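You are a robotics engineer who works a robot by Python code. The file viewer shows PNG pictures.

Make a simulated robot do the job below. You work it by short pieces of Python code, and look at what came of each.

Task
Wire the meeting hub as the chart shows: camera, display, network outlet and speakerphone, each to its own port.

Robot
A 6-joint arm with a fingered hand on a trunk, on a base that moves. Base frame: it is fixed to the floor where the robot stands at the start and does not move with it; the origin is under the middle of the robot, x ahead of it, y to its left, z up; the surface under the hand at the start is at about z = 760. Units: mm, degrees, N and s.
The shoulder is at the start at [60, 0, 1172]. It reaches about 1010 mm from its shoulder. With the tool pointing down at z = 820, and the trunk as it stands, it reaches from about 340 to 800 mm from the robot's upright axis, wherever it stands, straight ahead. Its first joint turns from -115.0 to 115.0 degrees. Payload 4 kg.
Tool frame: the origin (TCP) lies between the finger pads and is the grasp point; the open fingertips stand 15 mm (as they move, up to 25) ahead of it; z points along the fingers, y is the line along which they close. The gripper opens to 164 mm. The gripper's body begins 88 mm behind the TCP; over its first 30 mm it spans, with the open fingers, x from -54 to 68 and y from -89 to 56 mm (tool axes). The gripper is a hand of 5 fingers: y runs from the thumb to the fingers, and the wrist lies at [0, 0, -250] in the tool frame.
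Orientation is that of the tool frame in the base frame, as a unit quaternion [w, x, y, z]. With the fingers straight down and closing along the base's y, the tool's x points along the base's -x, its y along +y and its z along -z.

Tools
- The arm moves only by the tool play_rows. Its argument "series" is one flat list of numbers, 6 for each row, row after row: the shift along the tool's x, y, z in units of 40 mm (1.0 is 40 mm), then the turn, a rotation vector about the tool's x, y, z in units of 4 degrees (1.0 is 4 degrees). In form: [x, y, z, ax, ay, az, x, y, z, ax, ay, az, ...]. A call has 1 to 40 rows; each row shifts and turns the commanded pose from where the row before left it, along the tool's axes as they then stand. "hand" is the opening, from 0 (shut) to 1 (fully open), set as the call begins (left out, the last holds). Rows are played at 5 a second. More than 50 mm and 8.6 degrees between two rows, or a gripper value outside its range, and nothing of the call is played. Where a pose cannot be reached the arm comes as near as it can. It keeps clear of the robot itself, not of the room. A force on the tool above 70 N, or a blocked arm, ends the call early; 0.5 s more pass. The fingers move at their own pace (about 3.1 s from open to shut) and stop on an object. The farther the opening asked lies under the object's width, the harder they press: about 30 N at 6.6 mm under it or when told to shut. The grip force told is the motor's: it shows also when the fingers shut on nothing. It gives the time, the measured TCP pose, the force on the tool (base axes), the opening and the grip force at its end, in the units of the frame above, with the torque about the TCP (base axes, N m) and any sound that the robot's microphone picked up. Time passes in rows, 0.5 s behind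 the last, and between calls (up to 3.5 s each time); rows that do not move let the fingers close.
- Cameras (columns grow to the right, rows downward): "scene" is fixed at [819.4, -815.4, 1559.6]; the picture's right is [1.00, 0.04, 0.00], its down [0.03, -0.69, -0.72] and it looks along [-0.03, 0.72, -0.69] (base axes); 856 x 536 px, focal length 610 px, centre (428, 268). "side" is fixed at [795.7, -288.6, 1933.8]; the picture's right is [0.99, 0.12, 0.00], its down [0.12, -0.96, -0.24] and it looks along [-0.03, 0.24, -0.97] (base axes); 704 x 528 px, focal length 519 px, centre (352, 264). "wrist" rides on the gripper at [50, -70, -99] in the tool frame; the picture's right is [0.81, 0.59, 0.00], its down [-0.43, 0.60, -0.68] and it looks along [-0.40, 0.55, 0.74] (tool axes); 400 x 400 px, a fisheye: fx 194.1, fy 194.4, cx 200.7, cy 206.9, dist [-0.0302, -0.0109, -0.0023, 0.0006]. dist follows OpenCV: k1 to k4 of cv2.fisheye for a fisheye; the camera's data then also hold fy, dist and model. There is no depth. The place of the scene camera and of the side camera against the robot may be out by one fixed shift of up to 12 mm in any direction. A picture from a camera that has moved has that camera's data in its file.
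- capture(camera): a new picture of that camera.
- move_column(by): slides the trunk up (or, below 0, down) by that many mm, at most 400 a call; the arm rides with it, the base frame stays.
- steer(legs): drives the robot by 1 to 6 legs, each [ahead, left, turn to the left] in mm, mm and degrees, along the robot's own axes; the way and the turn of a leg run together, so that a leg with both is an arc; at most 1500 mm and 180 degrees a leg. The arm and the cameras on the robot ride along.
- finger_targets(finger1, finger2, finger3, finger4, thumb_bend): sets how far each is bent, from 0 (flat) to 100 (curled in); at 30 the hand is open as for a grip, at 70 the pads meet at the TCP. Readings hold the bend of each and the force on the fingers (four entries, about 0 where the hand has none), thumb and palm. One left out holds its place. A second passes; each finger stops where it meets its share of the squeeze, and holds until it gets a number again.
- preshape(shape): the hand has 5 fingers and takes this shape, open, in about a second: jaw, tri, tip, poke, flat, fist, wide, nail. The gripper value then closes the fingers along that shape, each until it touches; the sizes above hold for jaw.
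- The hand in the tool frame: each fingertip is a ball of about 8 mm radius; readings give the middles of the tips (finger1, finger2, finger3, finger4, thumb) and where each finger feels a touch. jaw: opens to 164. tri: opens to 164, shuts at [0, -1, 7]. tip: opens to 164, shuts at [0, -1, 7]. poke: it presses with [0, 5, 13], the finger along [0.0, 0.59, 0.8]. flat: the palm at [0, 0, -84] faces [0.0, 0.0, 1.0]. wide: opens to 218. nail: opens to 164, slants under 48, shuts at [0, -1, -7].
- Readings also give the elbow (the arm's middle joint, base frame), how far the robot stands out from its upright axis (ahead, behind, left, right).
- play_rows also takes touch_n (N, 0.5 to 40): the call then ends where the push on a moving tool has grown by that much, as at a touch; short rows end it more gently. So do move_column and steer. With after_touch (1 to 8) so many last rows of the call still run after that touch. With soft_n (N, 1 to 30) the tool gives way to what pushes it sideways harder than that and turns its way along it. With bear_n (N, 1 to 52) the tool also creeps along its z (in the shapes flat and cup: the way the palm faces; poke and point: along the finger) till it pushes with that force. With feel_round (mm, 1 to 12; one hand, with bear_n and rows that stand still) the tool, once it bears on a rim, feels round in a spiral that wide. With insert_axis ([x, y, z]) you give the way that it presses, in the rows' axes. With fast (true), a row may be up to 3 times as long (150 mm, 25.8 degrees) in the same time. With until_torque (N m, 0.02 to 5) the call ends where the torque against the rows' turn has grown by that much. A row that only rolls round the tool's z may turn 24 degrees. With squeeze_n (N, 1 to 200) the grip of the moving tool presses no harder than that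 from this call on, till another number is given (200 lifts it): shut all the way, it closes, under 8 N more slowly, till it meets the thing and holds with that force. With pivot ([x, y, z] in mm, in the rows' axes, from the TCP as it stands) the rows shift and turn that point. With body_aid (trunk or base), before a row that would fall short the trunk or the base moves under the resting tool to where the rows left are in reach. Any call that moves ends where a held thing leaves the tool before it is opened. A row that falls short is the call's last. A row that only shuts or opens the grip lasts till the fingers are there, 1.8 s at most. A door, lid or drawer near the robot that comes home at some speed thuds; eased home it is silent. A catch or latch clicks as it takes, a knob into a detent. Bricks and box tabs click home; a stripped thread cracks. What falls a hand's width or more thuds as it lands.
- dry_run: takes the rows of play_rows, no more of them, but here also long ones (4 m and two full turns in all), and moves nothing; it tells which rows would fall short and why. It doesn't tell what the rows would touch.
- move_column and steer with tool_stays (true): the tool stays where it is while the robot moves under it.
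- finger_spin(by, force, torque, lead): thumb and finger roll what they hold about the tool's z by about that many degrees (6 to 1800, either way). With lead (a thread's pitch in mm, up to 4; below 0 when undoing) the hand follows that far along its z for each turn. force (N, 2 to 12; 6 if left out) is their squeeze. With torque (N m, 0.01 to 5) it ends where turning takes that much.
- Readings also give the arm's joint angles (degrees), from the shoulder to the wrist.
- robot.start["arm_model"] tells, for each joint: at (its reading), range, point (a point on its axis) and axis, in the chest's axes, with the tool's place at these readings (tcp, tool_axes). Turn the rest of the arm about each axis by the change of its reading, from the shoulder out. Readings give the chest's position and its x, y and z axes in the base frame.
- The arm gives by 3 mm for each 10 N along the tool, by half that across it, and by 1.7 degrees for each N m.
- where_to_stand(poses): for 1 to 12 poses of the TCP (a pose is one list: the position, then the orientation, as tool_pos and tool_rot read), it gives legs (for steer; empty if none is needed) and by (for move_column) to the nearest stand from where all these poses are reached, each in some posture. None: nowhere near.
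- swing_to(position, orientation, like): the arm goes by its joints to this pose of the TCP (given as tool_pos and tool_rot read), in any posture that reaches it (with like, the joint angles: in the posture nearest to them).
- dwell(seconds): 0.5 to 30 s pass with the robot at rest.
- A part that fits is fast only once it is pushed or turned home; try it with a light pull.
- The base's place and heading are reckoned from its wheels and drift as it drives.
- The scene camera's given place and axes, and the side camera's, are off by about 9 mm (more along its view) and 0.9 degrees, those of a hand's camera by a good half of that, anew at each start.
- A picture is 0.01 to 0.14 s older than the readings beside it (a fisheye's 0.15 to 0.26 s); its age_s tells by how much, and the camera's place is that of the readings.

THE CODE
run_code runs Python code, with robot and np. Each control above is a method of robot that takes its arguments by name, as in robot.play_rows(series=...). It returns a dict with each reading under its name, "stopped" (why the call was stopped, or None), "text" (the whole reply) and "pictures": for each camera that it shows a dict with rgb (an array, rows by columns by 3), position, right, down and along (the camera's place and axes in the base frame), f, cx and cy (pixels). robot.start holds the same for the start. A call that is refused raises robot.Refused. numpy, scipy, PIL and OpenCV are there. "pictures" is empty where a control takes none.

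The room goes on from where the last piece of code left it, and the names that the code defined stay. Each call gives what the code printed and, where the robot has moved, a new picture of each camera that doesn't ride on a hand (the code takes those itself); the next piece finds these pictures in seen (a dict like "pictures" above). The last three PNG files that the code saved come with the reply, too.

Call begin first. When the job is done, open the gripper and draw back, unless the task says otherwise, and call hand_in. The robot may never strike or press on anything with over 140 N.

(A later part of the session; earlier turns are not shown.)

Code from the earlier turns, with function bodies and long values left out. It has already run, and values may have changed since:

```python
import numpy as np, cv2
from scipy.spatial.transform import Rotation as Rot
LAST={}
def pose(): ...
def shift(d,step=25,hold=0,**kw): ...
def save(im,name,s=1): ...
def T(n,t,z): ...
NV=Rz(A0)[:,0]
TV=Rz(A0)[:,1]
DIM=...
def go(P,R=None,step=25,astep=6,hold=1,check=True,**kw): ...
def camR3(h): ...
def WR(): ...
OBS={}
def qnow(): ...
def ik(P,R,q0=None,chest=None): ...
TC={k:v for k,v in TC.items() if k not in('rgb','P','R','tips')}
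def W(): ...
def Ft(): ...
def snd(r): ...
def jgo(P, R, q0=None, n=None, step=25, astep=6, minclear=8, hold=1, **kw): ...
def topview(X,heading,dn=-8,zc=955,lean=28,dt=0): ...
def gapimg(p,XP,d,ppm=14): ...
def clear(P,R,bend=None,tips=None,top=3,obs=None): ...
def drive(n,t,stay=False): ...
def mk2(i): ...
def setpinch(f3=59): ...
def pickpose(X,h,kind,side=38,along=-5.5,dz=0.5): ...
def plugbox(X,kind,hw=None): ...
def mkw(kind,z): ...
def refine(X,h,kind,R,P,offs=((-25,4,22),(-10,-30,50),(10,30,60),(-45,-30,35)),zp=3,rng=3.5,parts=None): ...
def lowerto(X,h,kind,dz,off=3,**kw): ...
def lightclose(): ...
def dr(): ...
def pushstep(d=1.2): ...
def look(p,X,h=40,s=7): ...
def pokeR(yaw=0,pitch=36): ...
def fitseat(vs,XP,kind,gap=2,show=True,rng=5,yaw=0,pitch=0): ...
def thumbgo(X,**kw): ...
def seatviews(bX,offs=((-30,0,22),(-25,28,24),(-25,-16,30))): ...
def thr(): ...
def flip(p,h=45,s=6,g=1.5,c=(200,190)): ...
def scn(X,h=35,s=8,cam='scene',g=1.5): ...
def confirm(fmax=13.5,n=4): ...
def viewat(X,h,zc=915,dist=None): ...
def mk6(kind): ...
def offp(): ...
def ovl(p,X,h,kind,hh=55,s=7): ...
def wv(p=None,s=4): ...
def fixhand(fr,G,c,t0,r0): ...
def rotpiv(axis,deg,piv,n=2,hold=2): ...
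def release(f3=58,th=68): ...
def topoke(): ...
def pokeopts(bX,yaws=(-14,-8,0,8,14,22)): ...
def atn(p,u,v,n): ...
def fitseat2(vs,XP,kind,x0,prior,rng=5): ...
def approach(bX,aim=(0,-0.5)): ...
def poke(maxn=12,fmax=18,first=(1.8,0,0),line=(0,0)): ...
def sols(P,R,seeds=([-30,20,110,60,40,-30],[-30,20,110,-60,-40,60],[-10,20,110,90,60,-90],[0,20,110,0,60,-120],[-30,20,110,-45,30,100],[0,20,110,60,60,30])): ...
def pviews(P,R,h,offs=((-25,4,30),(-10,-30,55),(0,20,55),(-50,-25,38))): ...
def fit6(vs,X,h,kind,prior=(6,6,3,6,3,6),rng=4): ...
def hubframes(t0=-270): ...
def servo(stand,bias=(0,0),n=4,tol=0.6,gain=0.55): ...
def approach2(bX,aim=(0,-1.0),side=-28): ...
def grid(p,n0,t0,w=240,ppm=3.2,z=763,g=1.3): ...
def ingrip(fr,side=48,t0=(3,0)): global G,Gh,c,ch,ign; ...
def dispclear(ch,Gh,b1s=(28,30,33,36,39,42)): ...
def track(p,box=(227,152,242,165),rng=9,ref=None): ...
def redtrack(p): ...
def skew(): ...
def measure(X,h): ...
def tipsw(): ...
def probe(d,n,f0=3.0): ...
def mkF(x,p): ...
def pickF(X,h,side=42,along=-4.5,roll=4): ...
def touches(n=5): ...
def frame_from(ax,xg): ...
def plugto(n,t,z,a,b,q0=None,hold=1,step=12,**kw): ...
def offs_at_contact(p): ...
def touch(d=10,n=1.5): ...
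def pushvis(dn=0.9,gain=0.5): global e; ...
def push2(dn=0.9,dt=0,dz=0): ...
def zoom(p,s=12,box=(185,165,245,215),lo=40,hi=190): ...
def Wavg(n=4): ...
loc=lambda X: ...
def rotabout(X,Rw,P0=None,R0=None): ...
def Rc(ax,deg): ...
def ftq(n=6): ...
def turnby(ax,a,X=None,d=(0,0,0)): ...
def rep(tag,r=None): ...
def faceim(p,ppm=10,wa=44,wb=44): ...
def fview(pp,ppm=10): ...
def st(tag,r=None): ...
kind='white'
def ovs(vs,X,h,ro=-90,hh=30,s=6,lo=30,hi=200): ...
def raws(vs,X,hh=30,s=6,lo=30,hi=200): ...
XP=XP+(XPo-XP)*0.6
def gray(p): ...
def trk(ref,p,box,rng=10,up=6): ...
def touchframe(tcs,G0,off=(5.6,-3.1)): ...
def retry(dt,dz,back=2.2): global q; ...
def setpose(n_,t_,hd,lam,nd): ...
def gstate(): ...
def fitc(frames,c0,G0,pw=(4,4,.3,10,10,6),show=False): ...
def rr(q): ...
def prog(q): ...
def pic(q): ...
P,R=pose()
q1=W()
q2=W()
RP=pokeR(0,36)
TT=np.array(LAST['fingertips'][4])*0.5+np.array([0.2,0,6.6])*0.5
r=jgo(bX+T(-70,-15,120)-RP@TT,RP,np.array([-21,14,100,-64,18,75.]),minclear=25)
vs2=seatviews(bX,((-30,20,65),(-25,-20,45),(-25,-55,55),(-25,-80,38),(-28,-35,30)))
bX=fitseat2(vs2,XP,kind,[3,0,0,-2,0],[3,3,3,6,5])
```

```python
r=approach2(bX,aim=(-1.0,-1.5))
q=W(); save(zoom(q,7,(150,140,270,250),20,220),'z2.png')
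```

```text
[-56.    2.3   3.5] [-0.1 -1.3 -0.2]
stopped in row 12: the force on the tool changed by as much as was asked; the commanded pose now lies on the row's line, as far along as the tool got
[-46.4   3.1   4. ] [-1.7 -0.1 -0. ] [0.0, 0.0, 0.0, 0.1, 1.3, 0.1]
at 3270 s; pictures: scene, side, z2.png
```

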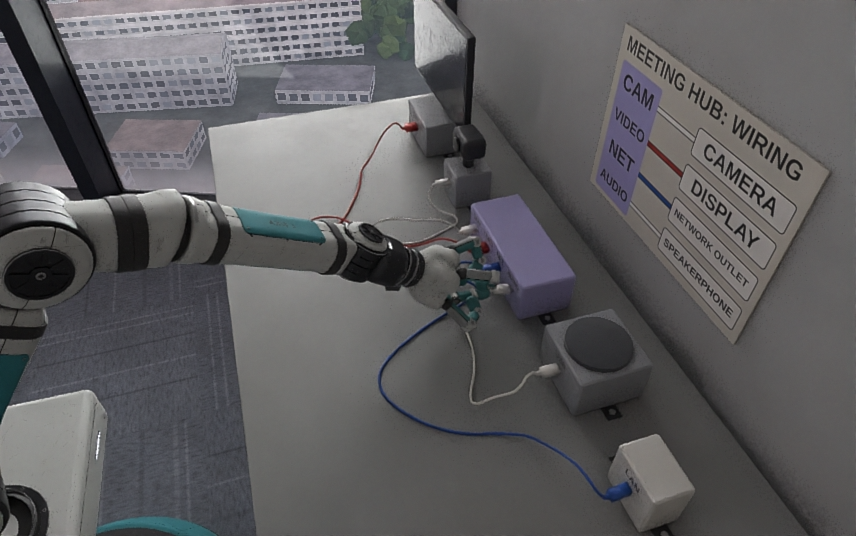

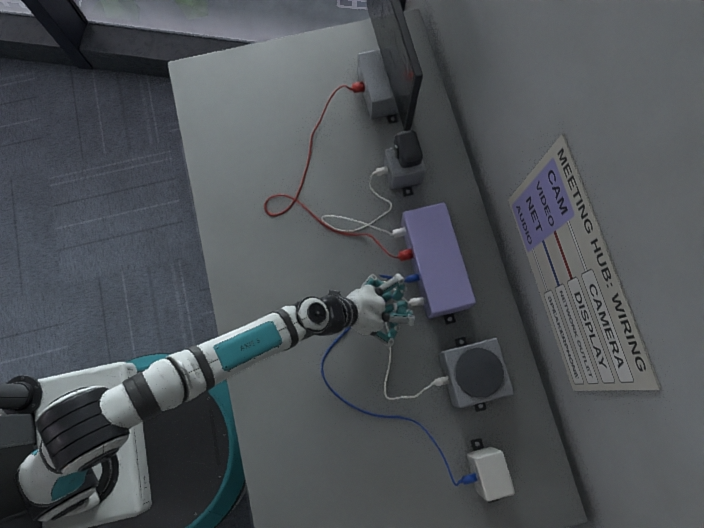

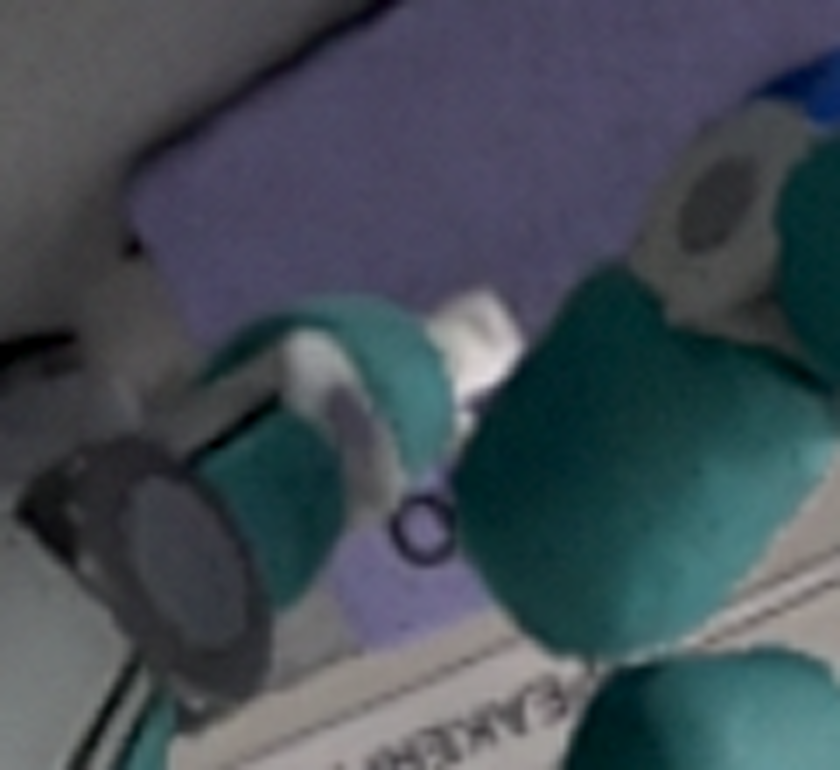

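```python
r=poke(maxn=11,line=(2.3,2.3),first=(1.5,-0.3,-0.8))
```

```text
[-47.4   1.6   3.9] [-4.5  0.4  0.3] 3.1 [] None
[-45.2   2.9   3.4] [-6.2  0.4  0.4] 5.6 [] None
[-46.3   1.9   1.7] [-8.3  0.7  0.4] 7.2 [] None
[-44.7   2.3   3.1] [-10.3   0.9   0.3] 8.6 [] None
[-43.7   3.4   2.9] [-12.    0.    0.8] 10.7 [] None
[-38.5   1.5   4.5] [-2.8 -1.8  0. ] 2.4 [] None
[-38.2   2.5   2.6] [-1.9 -0.3  0.2] 2.8 [] None
[-37.4   2.5   2.7] [-8.  -0.8  0.9] 9.0 [] None
[-37.2   2.4   2.9] [-10.5   0.1   0. ] 11.4 [] None
[-38.2   2.1   3.5] [-11.8  -0.8  -0.5] 11.7 [] None
[-36.7   1.8   3.8] [-12.6  -1.2  -0.3] 12.4 [] None
at 3284 s; pictures: scene, side
```

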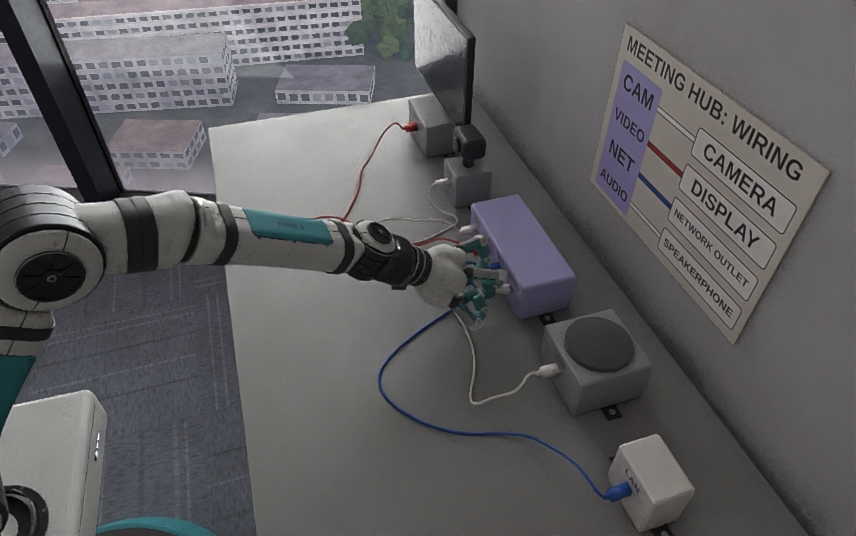

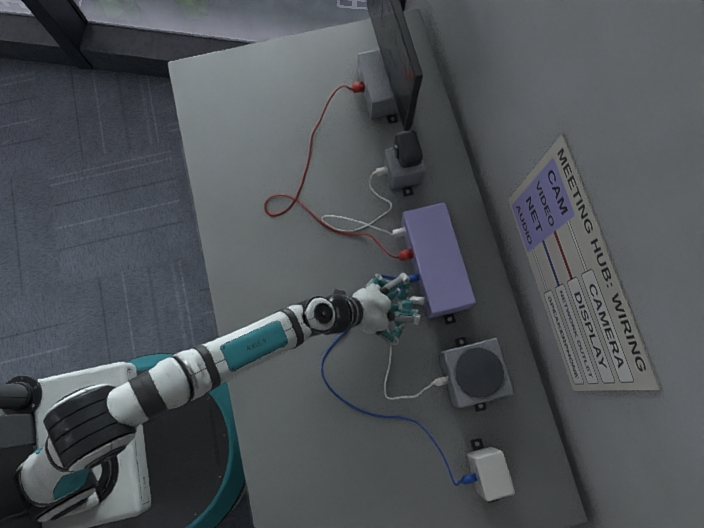

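```python
import inspect
r=robot.dwell(seconds=0.5); print(r['text'])
print(thr())
p=robot.capture(camera='wrist')
from PIL import Image
Image.fromarray(p['pictures']['wrist']['rgb']).resize((1000,1000),Image.LANCZOS).save('w.png')
```

```text
time_s: 3288.5
tool_pos: [893.3, -66.1, 813.4]
tool_rot: [0.258, 0.506, 0.733, 0.374]
ft_force: [-6.1, -6.6, 0.0]
mean force: [-6.37, -6.78, 0.42]
wrist_torque: [-0.04, 0.02, -0.03]
grip_width: 0.1
gripper_force: 0.0
shape: poke
bend: [75.0, 75.0, 75.0, 76.0, 83.0]
finger forces: [0.0, 0.0, 0.1, 0.1, 12.4, 0.0]
fingertips: [[24.3, -8.9, -32.4], [15.8, 22.2, -32.1], [-15.8, 22.0, -31.2], [-25.6, -8.1, -32.0], [-0.1, 0.1, 6.3]]
touch: [-, -, -, -, [1.3, 0.7, 12.2]]
joint angles: [-19.2, 32.0, 0.0, 91.6, -76.0, 14.7, 86.2]
elbow: [421.4, -361.5, 1153.7]
trunk travel left (down, up): [-402.0, 588.0]
robot x, y, heading: [194.5, -522.0, 19.0]
stands out: [826.0, 339.0, 311.0, 319.0]
chest position: [193.8, -519.0, 873.2]
chest axes: [[0.9437, 0.3309, -0.0009], [-0.3309, 0.9437, -0.0011], [0.0005, 0.0013, 1.0]]
[-36.7   1.8   3.8]
at 3289 s; pictures: scene, side, w.png
```

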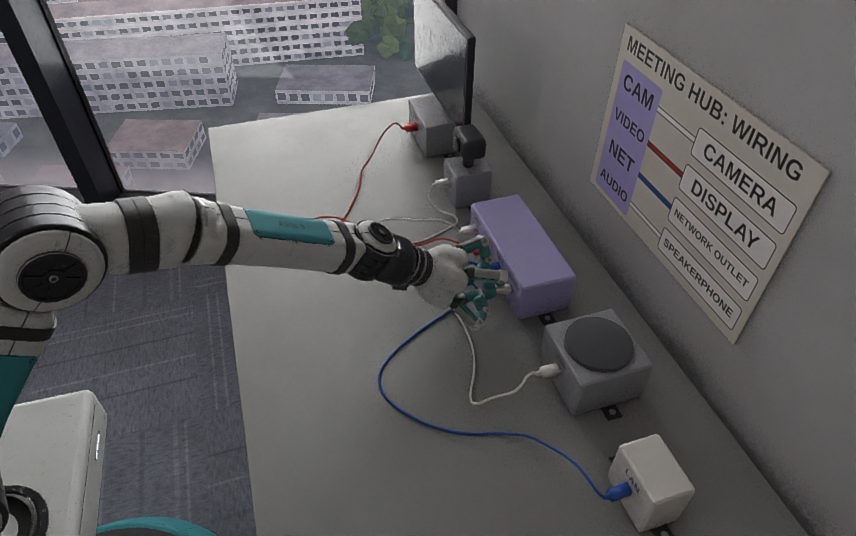

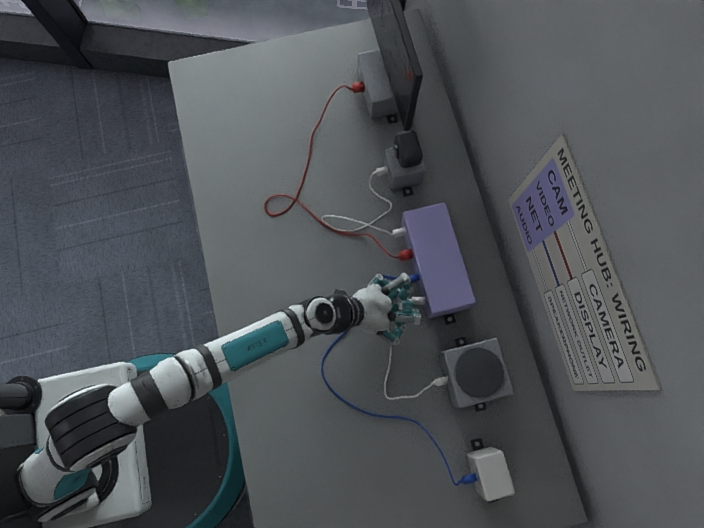

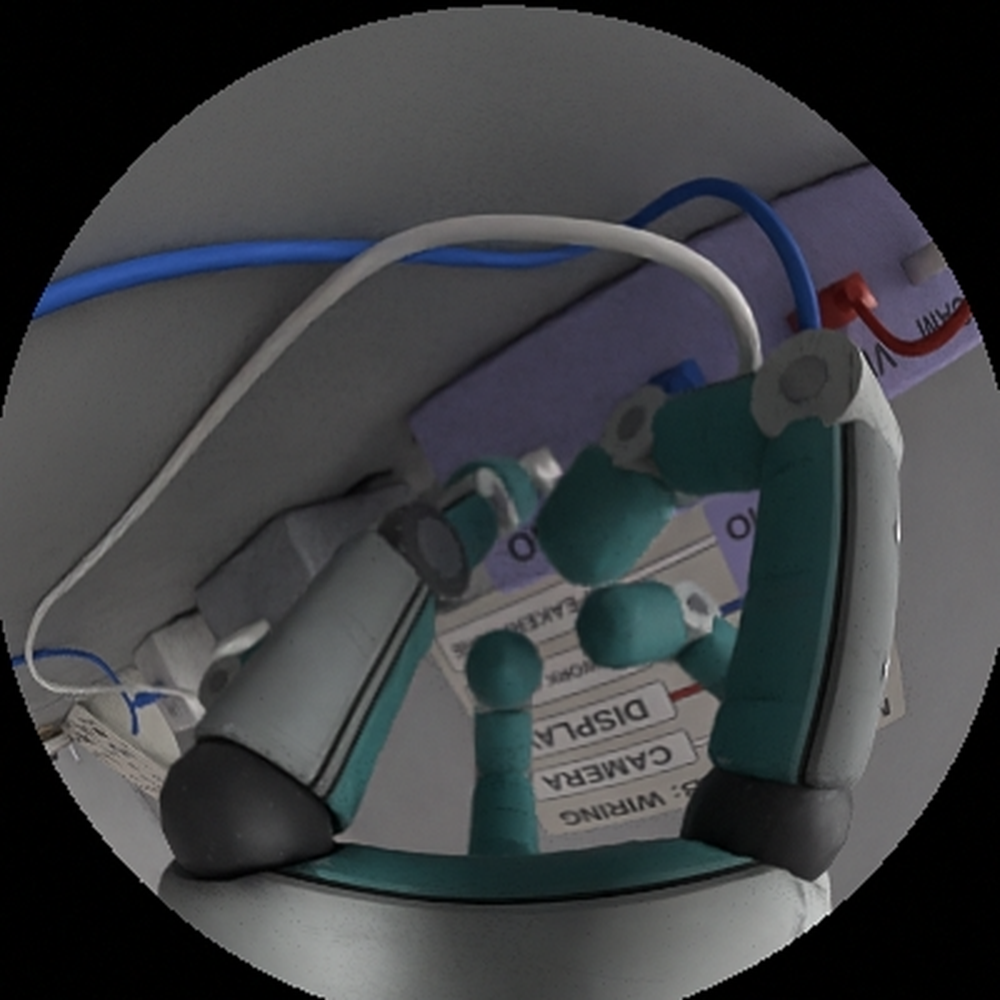

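```python
r=shift(T(-20,-3,0),step=3,hold=1); print(snd(r),r['stopped'],thr(),Ft().round(1))
vs2=seatviews(XP+T(-39,0,0),((-34,-8,12),(-28,-30,30),(-25,-70,42),(-25,-50,58),(-25,-15,48),(-25,25,55)))
bX=fitseat2(vs2[1:],XP,'white',[1,1,1,0,0],[3,3,3,6,5])
print(loc(bX))
```

```text
[] None [-53.5  -0.5   3.2] [ 0.4 -0.3  0.3]
n 99 med abs 0.39 rms 0.6
gap,t,z,yaw,pitch [ 0.98  1.85  1.67 -8.12 -1.23]
[-37.6   7.2   0.9]
at 3305 s; pictures: scene, side, fit.png
```

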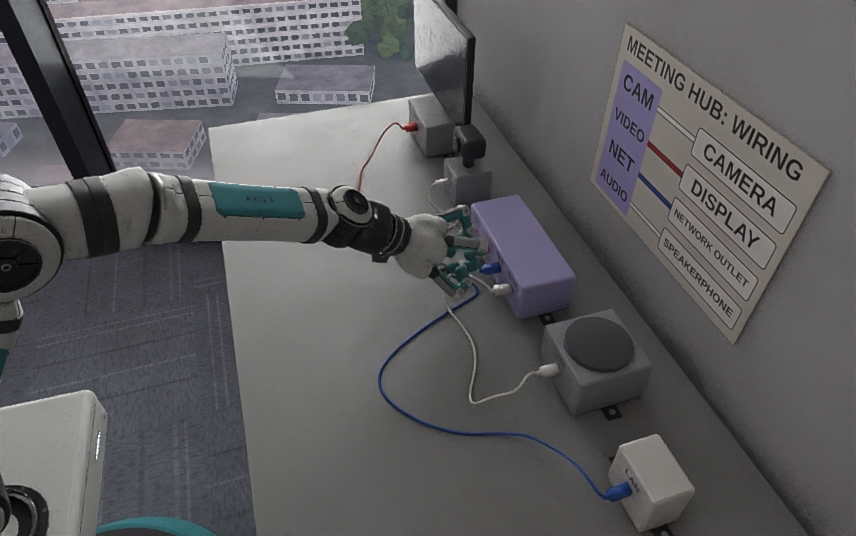

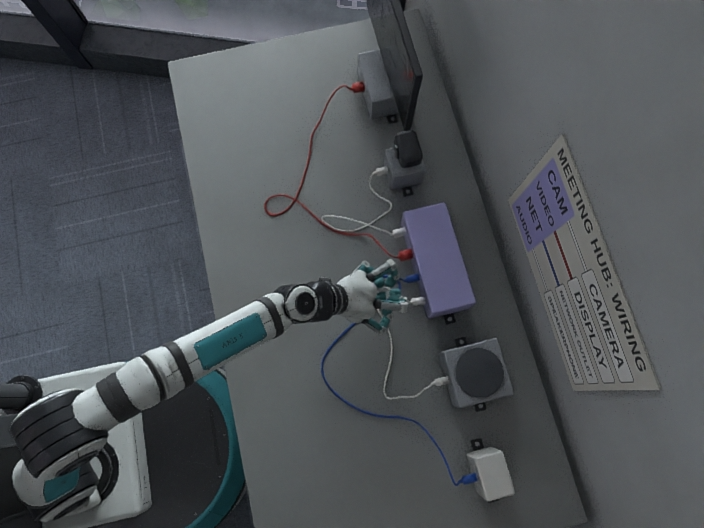

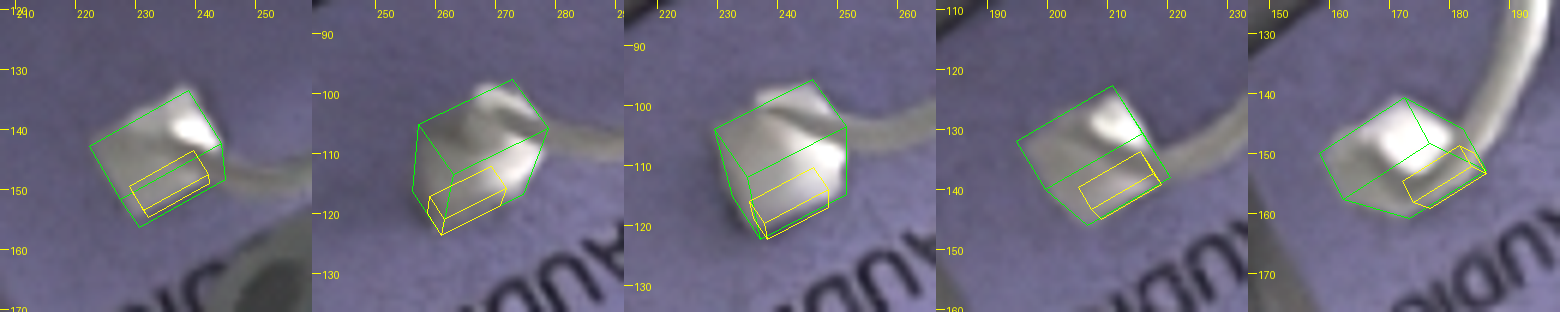

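```python
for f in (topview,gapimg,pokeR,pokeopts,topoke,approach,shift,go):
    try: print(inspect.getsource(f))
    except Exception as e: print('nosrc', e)
print(DIM)
ims=[np.array(Image.fromarray(v['rgb']).resize((600,600),Image.LANCZOS)) for v in vs2]
save(np.vstack([np.hstack(ims[:3]),np.hstack(ims[3:])]),'all.png')
```

```text
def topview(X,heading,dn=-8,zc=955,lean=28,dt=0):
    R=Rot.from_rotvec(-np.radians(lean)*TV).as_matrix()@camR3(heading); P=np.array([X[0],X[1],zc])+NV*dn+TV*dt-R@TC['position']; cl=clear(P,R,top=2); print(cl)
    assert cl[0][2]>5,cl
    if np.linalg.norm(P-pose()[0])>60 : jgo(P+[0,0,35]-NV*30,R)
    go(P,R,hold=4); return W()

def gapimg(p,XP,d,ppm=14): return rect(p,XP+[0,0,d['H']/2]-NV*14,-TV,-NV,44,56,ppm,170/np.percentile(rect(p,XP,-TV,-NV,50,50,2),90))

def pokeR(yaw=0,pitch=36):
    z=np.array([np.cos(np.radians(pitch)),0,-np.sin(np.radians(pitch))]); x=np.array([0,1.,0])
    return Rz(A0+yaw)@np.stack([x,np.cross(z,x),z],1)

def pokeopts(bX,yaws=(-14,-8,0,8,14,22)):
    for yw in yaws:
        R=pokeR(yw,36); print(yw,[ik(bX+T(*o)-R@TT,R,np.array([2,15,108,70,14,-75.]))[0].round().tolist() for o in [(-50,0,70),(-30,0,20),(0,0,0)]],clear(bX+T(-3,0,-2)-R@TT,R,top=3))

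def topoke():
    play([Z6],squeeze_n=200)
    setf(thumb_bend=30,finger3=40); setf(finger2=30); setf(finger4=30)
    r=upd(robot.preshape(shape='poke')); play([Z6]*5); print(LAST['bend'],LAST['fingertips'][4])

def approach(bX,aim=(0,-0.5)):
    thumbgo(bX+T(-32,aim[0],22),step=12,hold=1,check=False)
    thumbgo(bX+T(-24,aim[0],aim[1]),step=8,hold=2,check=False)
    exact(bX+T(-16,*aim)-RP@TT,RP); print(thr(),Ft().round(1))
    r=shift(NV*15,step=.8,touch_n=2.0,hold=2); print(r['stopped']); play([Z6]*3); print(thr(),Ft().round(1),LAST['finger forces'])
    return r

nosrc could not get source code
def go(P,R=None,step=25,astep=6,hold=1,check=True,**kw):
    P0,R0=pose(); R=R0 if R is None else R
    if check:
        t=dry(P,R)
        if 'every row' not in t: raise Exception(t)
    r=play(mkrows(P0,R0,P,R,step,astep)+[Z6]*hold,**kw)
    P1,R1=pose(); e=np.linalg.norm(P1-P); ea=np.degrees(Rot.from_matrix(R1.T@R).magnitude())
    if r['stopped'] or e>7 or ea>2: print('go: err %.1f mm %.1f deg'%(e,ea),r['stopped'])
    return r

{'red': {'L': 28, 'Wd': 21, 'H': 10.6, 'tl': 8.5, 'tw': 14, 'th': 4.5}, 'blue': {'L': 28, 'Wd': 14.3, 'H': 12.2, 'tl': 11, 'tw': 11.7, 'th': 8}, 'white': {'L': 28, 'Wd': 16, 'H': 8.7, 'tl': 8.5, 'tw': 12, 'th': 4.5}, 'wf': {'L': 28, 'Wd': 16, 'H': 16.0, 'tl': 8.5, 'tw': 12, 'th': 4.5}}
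at 3305 s; pictures: all.png
```

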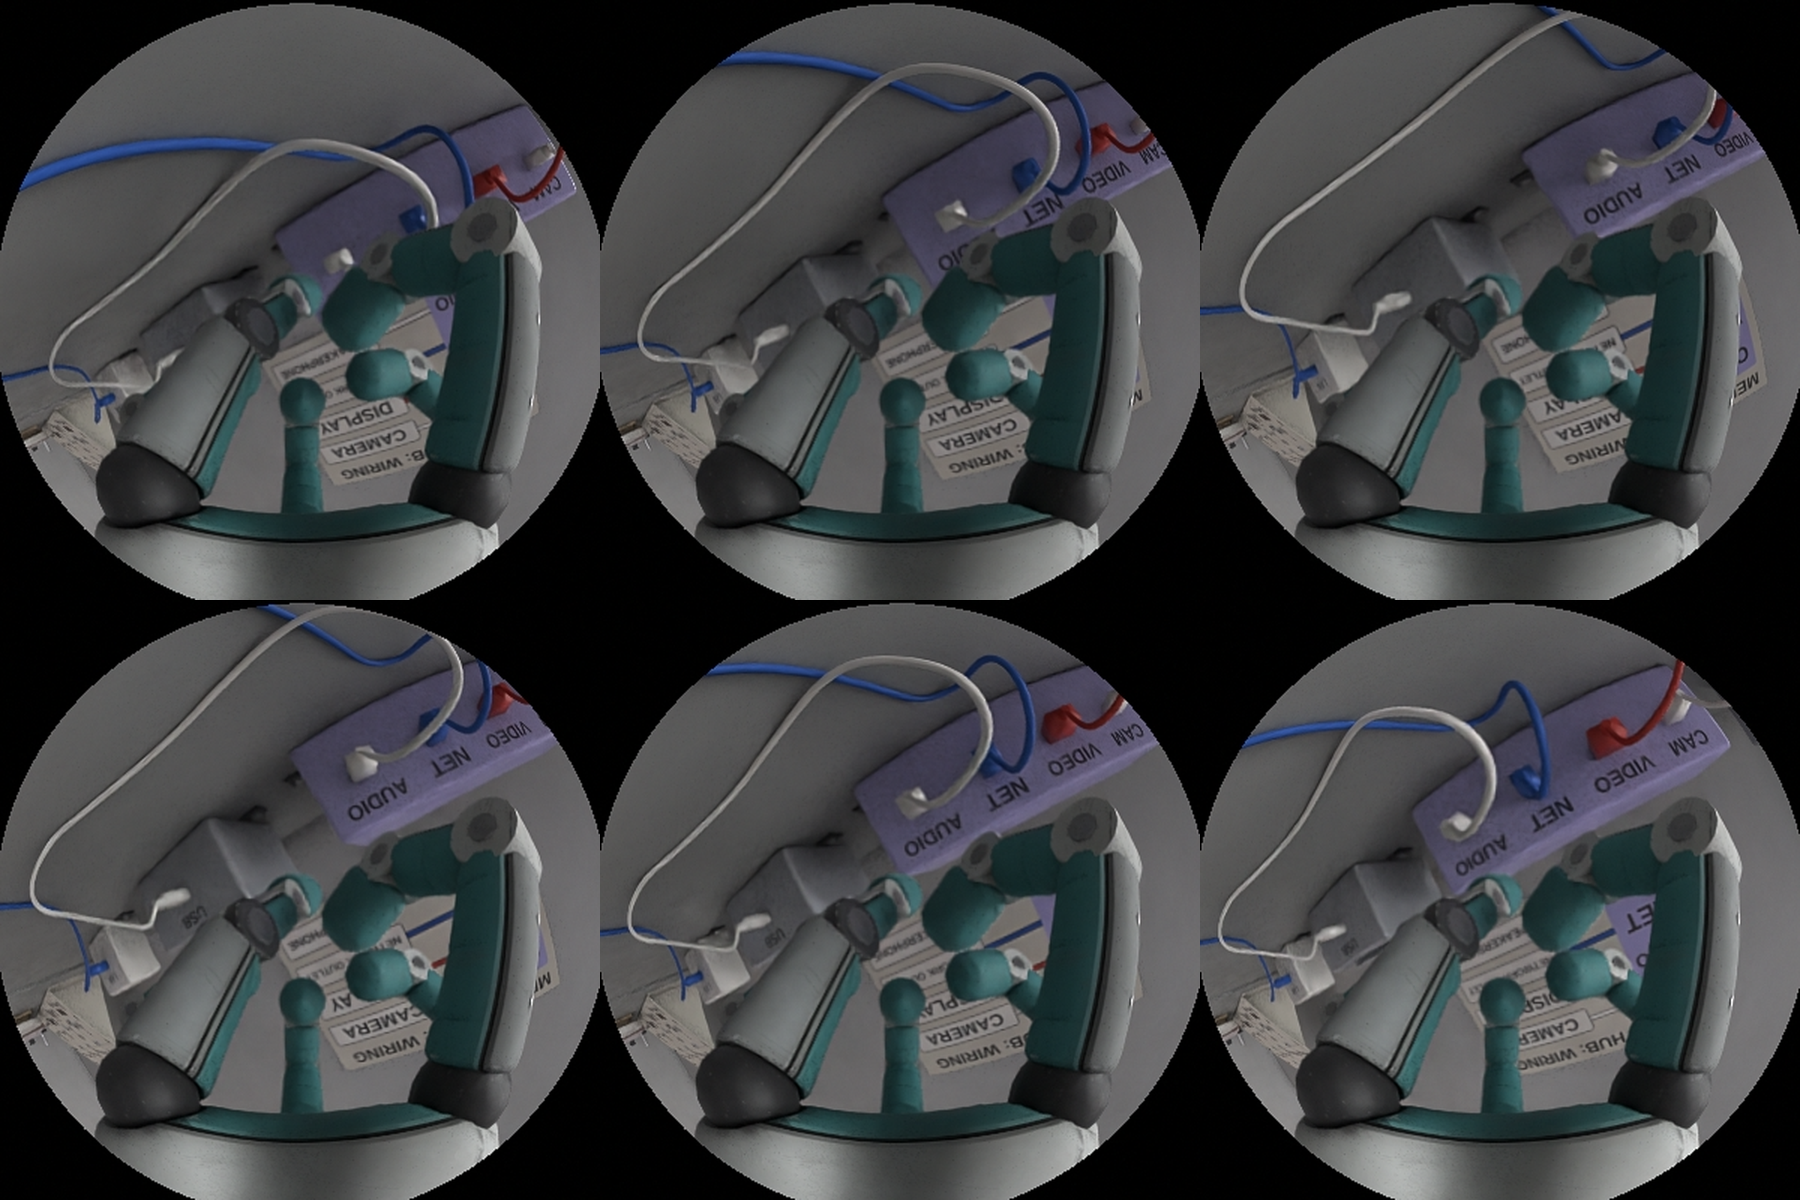

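```python
print(qnow(), pose())
for h in range(-180,180,30):
    R=Rot.from_rotvec(-np.radians(28)*TV).as_matrix()@camR3(h); P=np.array([XP[0],XP[1],955])+NV*-8-R@TC['position']
    try:
        o=ik(P,R,qnow()); print(h,np.round(o[0]),np.round(o[1:],1) if len(o)>1 else '',clear(P,R,top=1))
    except Exception as e: print(h,e)
```

```text
[-22.4  25.7  93.4 -64.   18.8  75.1] (array([859.7, -53.4, 864.4]), array([[-0.36,  0.54,  0.76],
       [ 0.93,  0.21,  0.29],
       [-0.01,  0.81, -0.58]]))
-180 [-20.  44.  59. -11.  52. 187.] [0.] [('NETplug', 'f5tip', 14.6)]
-150 [-16.  40.  64.  -9.  49. 153.] [0.] [('hub', 'f1mid', 23.5)]
-120 [-12.  42.  61.  -6.  50. 118.] [0.] [('hub', 'f5tip', 20.4)]
-90 [-10.  48.  48.  -5.  57.  84.] [0.] [('spk', 'f3mid', 15.2)]
-60 [-9. 67. 12. -4. 73. 52.] [3.7] [('spk', 'f5tip', 30.6)]
-30 [-10.  66.  12.  -4.  70.  23.] [35.7] [('hub', 'f5tip', 52.1)]
0 [-12.  66.  12.  -5.  67.  -4.] [59.2] [('wall', 'f3prox', 51.5)]
30 [-15.  67.  12.  -7.  66. -31.] [69.] [('wall', 'f3prox', 46.0)]
60 [-18.  67.  12.  -8.  67. -58.] [63.] [('hub', 'f5tip', 48.0)]
90 [-21.  68.  12.  -9.  69. -86.] [42.4] [('hub', 'f5tip', 31.1)]
120 [ -22.   68.   12.  -10.   73. -114.] [11.8] [('hub', 'f5tip', 10.6)]
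150 [ -22.   52.   43.  -11.   59. -142.] [0.] [('hub', 'f5tip', 1.6)]
at 3305 s; pictures: none, as the robot has not moved
```

```python
r=shift(T(-15,0,50),step=15,hold=1)
p=topview(XP,-150)
save(np.hstack([np.array(Image.fromarray(p['rgb']).resize((784,784),Image.LANCZOS)),gapimg(p,XP,DIM['white'])[:784]]) if gapimg(p,XP,DIM['white']).shape[0]==784 else gapimg(p,XP,DIM['white']),'g.png')
save(np.array(Image.fromarray(p['rgb']).resize((1000,1000),Image.LANCZOS)),'w.png')
```

```text
[('hub', 'f1mid', 23.5), ('hub', 'f1tip', 23.5)]
at 3313 s; pictures: scene, side, g.png, w.png
```

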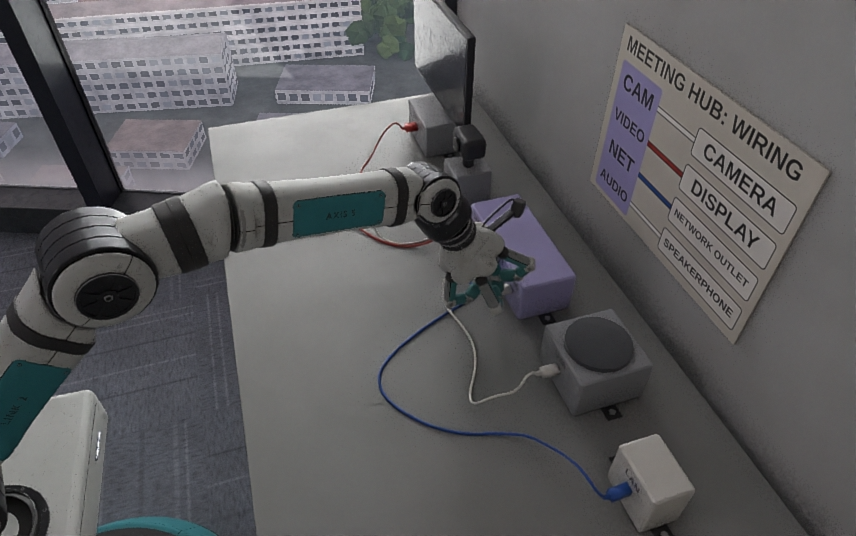

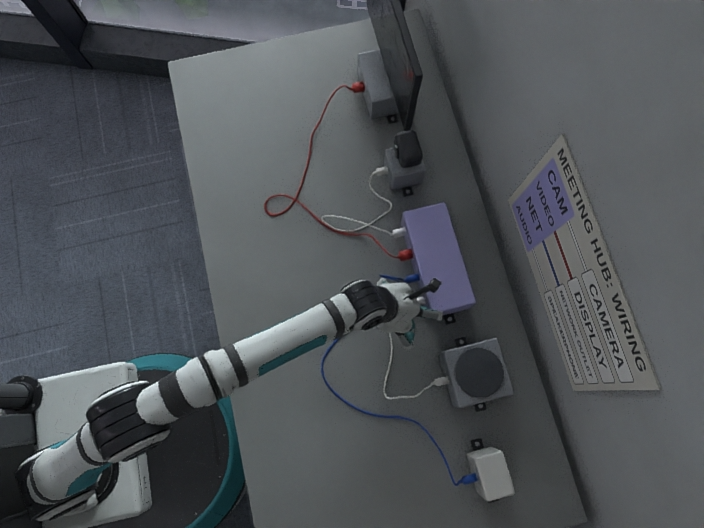

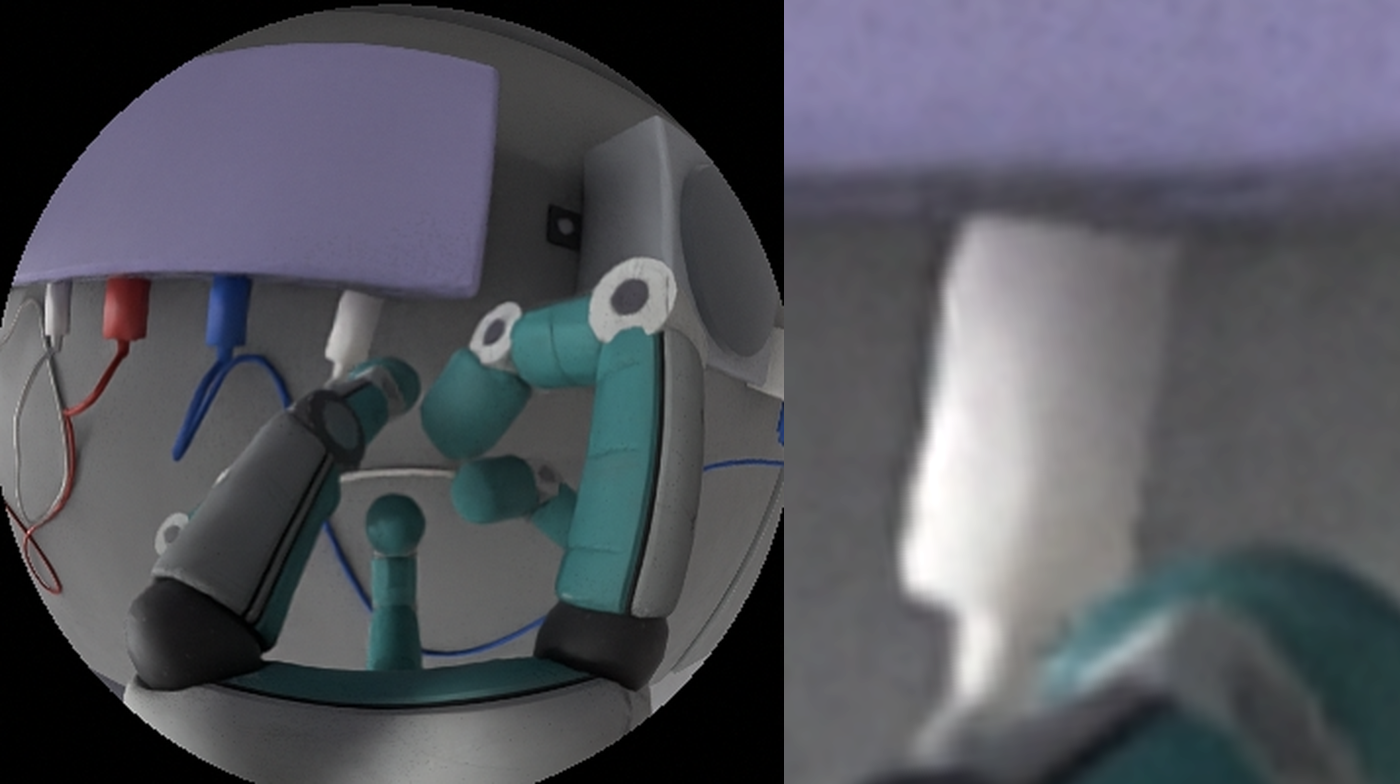

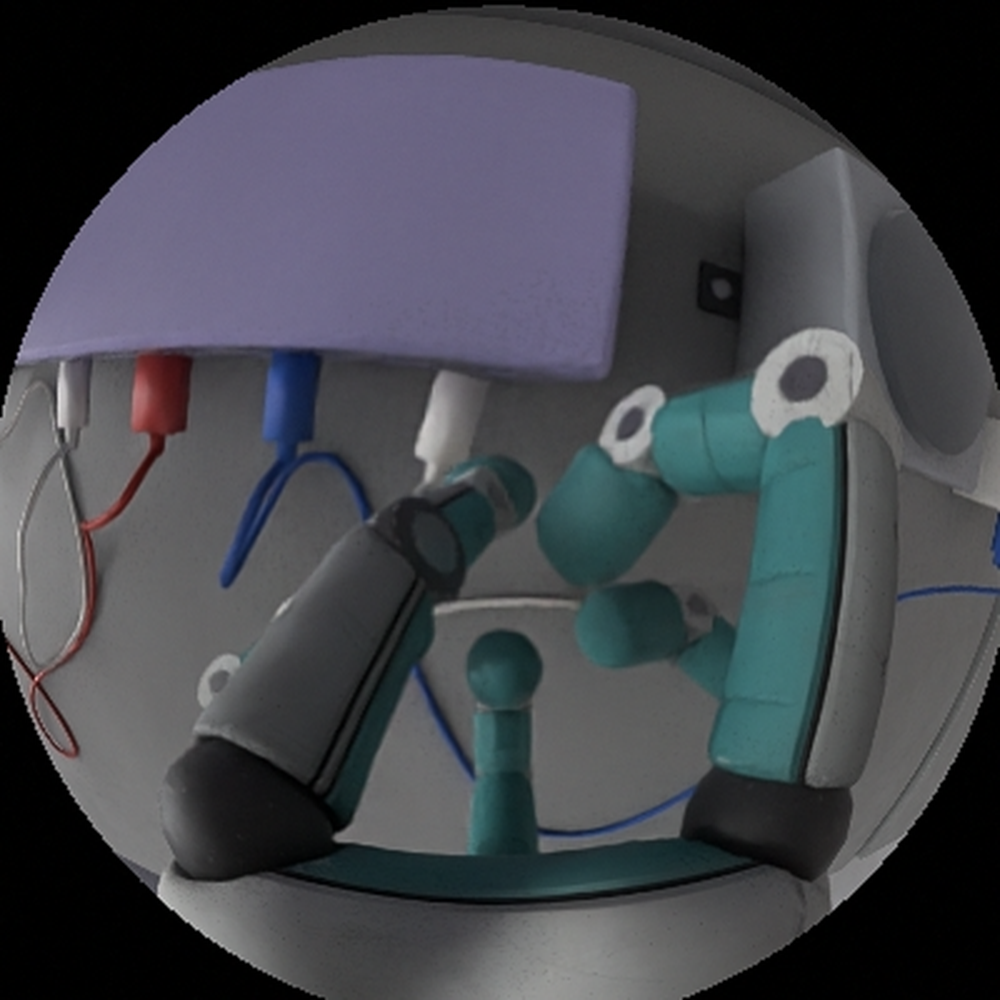

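```python
tv=[p]
for d in (T(-22,-22,0),T(-5,-18,-8)):
    P,R=pose(); print(clear(P+d,R,top=1))
    assert clear(P+d,R,top=1)[0][2]>8
    r=shift(d,step=10,hold=4); tv.append(W())
save(np.hstack([gapimg(q,XP,DIM['white'],ppm=10) for q in tv]),'g.png')
bX=fitseat2(vs2[1:4]+tv[1:],XP,'white',[1,1.8,1.6,-8,-1],[3,3,3,6,5]); print(loc(bX))
```

```text
[('hub', 'f1mid', 44.5)]
[('table', 'f5tip', 50.6)]
n 155 med abs 0.5 rms 0.59
gap,t,z,yaw,pitch [ 1.69  1.1   0.94 -9.13 -0.24]
[-38.2   7.2   0.8]
at 3316 s; pictures: scene, side, g.png, fit.png
```

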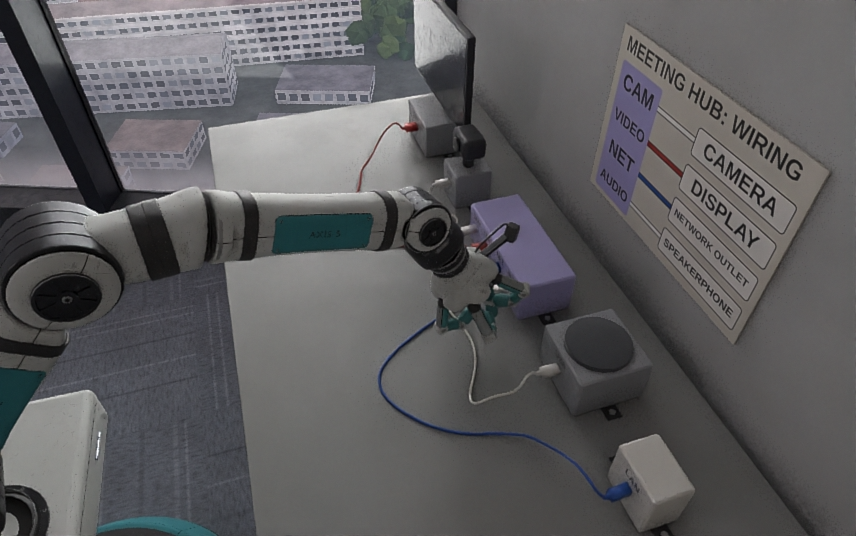

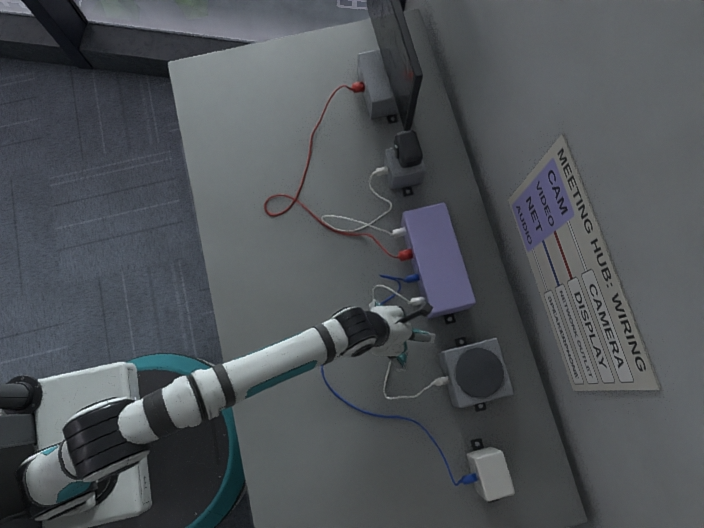

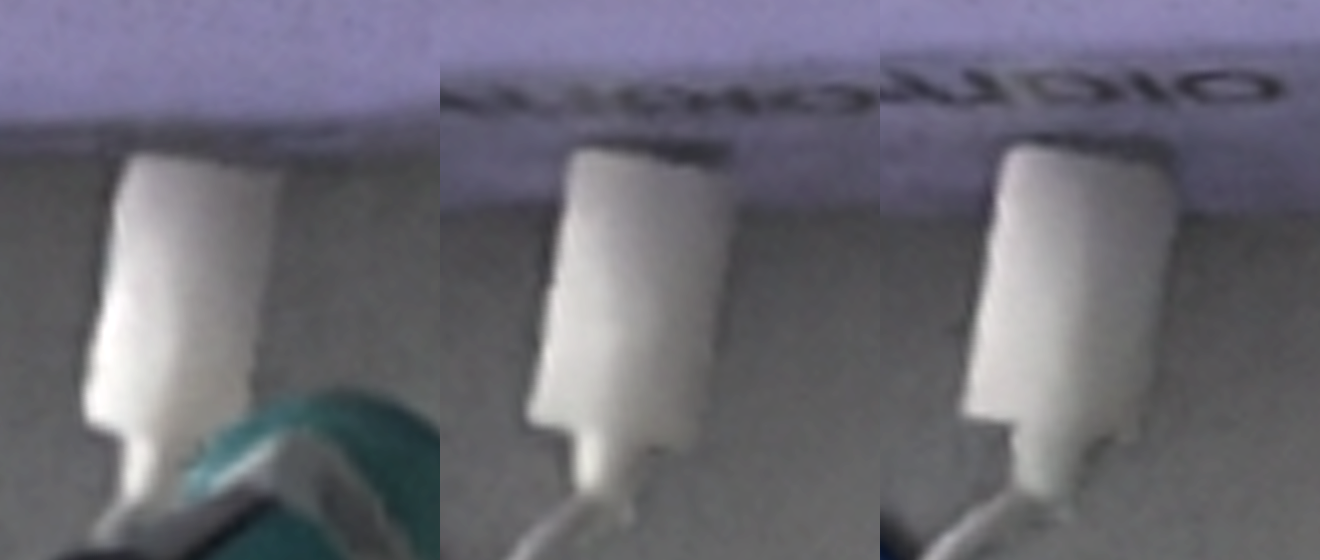

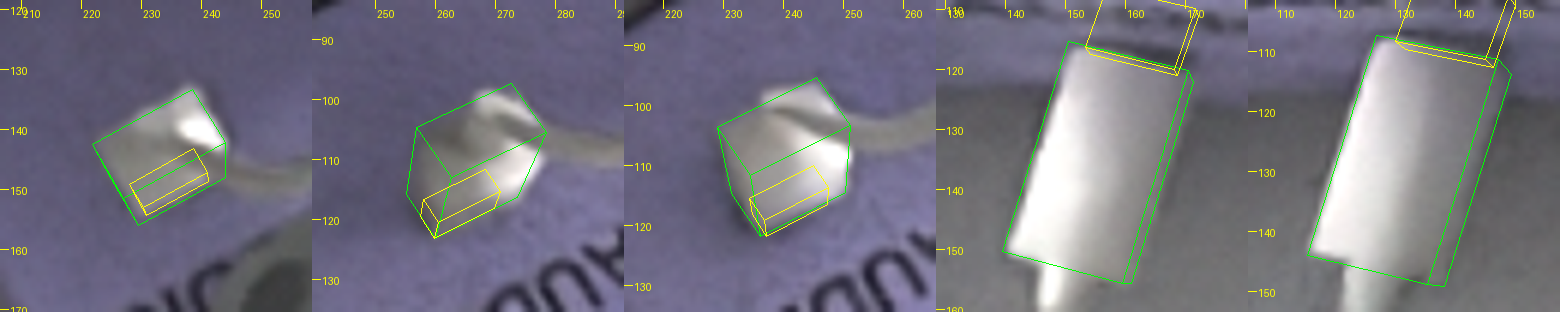

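```python
r=shift(T(-10,0,35),step=12,hold=1)
X0=XP+T(-45,24,70)
r=jgo(X0-RP@TT,RP,q0=np.array([-22,26,93,-64,19,75.]))
print(qnow(),thr())
for o in [(-22,27,40),(-22,27,15),(-22,27,1),(-22,16,1),(-25,16,1),(-28,16,1)]:
    print(o,clear(XP+T(*o)-RP@TT,RP,top=4))
print(OBS)
```

```text
[-21.6  27.5  88.4 -55.7  19.7  66.3] [-41.6  24.4  70.2]
(-22, 27, 40) [('hub', 'f5tip', 14.9), ('NETplug', 'f5tip', 28.5), ('NETplug', 'f1mid', 29.6), ('NETplug', 'f1tip', 29.6)]
(-22, 27, 15) [('NETplug', 'f1mid', 5.1), ('NETplug', 'f1tip', 5.1), ('NETplug', 'f5tip', 12.6), ('hub', 'f5tip', 14.4)]
(-22, 27, 1) [('NETplug', 'f1mid', -4.6), ('NETplug', 'f1tip', -4.6), ('NETplug', 'f5tip', 11.0), ('NETplug', 'f2mid', 11.9)]
(-22, 16, 1) [('NETplug', 'f1mid', 0.8), ('NETplug', 'f1tip', 0.8), ('hub', 'f5tip', 14.4), ('NETplug', 'f2mid', 17.3)]
(-25, 16, 1) [('NETplug', 'f1mid', 2.5), ('NETplug', 'f1tip', 2.5), ('NETplug', 'f2mid', 17.3), ('NETplug', 'f2tip', 17.3)]
(-28, 16, 1) [('NETplug', 'f1mid', 4.6), ('NETplug', 'f1tip', 4.6), ('NETplug', 'f2mid', 17.3), ('NETplug', 'f2tip', 17.3)]
{'hub': (853, 955, -421, -184, 761, 841), 'cam': (853, 930, -99, -24, 761, 841), 'camhead': (874, 912, -101, -22, 872, 917), 'lens': (862, 880, -79, -44, 875, 910), 'stem': (882, 904, -72, -51, 840, 875), 'disp': (853, 945, 95, 239, 761, 841), 'mon': (898, 920, -8, 342, 865, 1100), 'spk': (853, 980, -630, -502, 761, 850), 'lan': (853, 915, -808, -726, 761, 841), 'lanplug': (810, 853, -777, -757, 795, 815), 'wall': (1040, 1200, -1300, 600, 700, 2000), 'card': (800, 1050, -1300, -1010, 761, 1100), 'CAMplug': (812, 853, -229, -209, 795, 815), 'camplug': (812, 853, -72, -52, 795, 815), 'VIDEOplug': (812, 853, -286, -264, 795, 815), 'NETplug': (812, 853, -341, -321, 795, 815), 'dispplug': (812, 853, 157, 179, 795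, 815), 'spkplug': (812, 853, -574, -554, 795, 815)}
at 3323 s; pictures: scene, side
```

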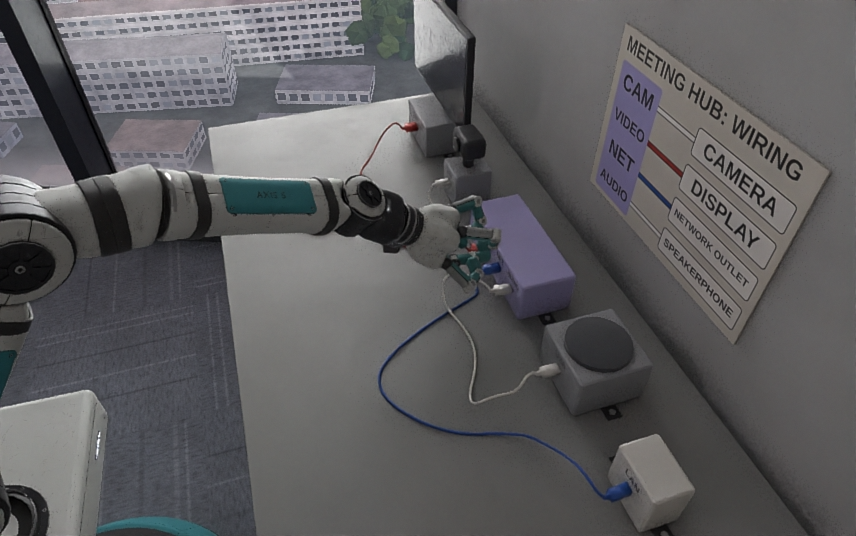

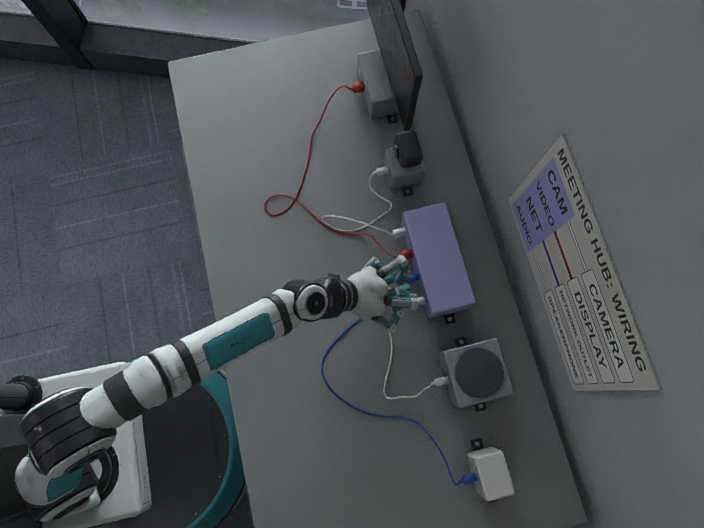

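```python
OBS_A=dict(OBS)
bX=XP+T(-38,6.6,0.7)
thumbgo(bX+T(-26,-28,30),step=12,hold=1,check=False)
r=approach2(bX,aim=(0,-0.3))
print(LAST['text'].split('touch:')[1].split('\n')[0])
save(np.array(Image.fromarray(W()['rgb'][120:280,120:280]).resize((800,800),Image.LANCZOS)),'w.png')
```

```text
[-52.2   7.6  -0.3] [-0.1 -0.5  0.1]
stopped in row 14: the force on the tool changed by as much as was asked; the commanded pose now lies on the row's line, as far along as the tool got
[-46.5   6.1  -0.5] [-1.2 -0.5  0.1] [0.0, 0.0, 0.0, 0.0, 0.3, 0.0]
 [-, -, -, -, [-1.6, 4.5, 11.9]]
at 3333 s; pictures: scene, side, w.png
```

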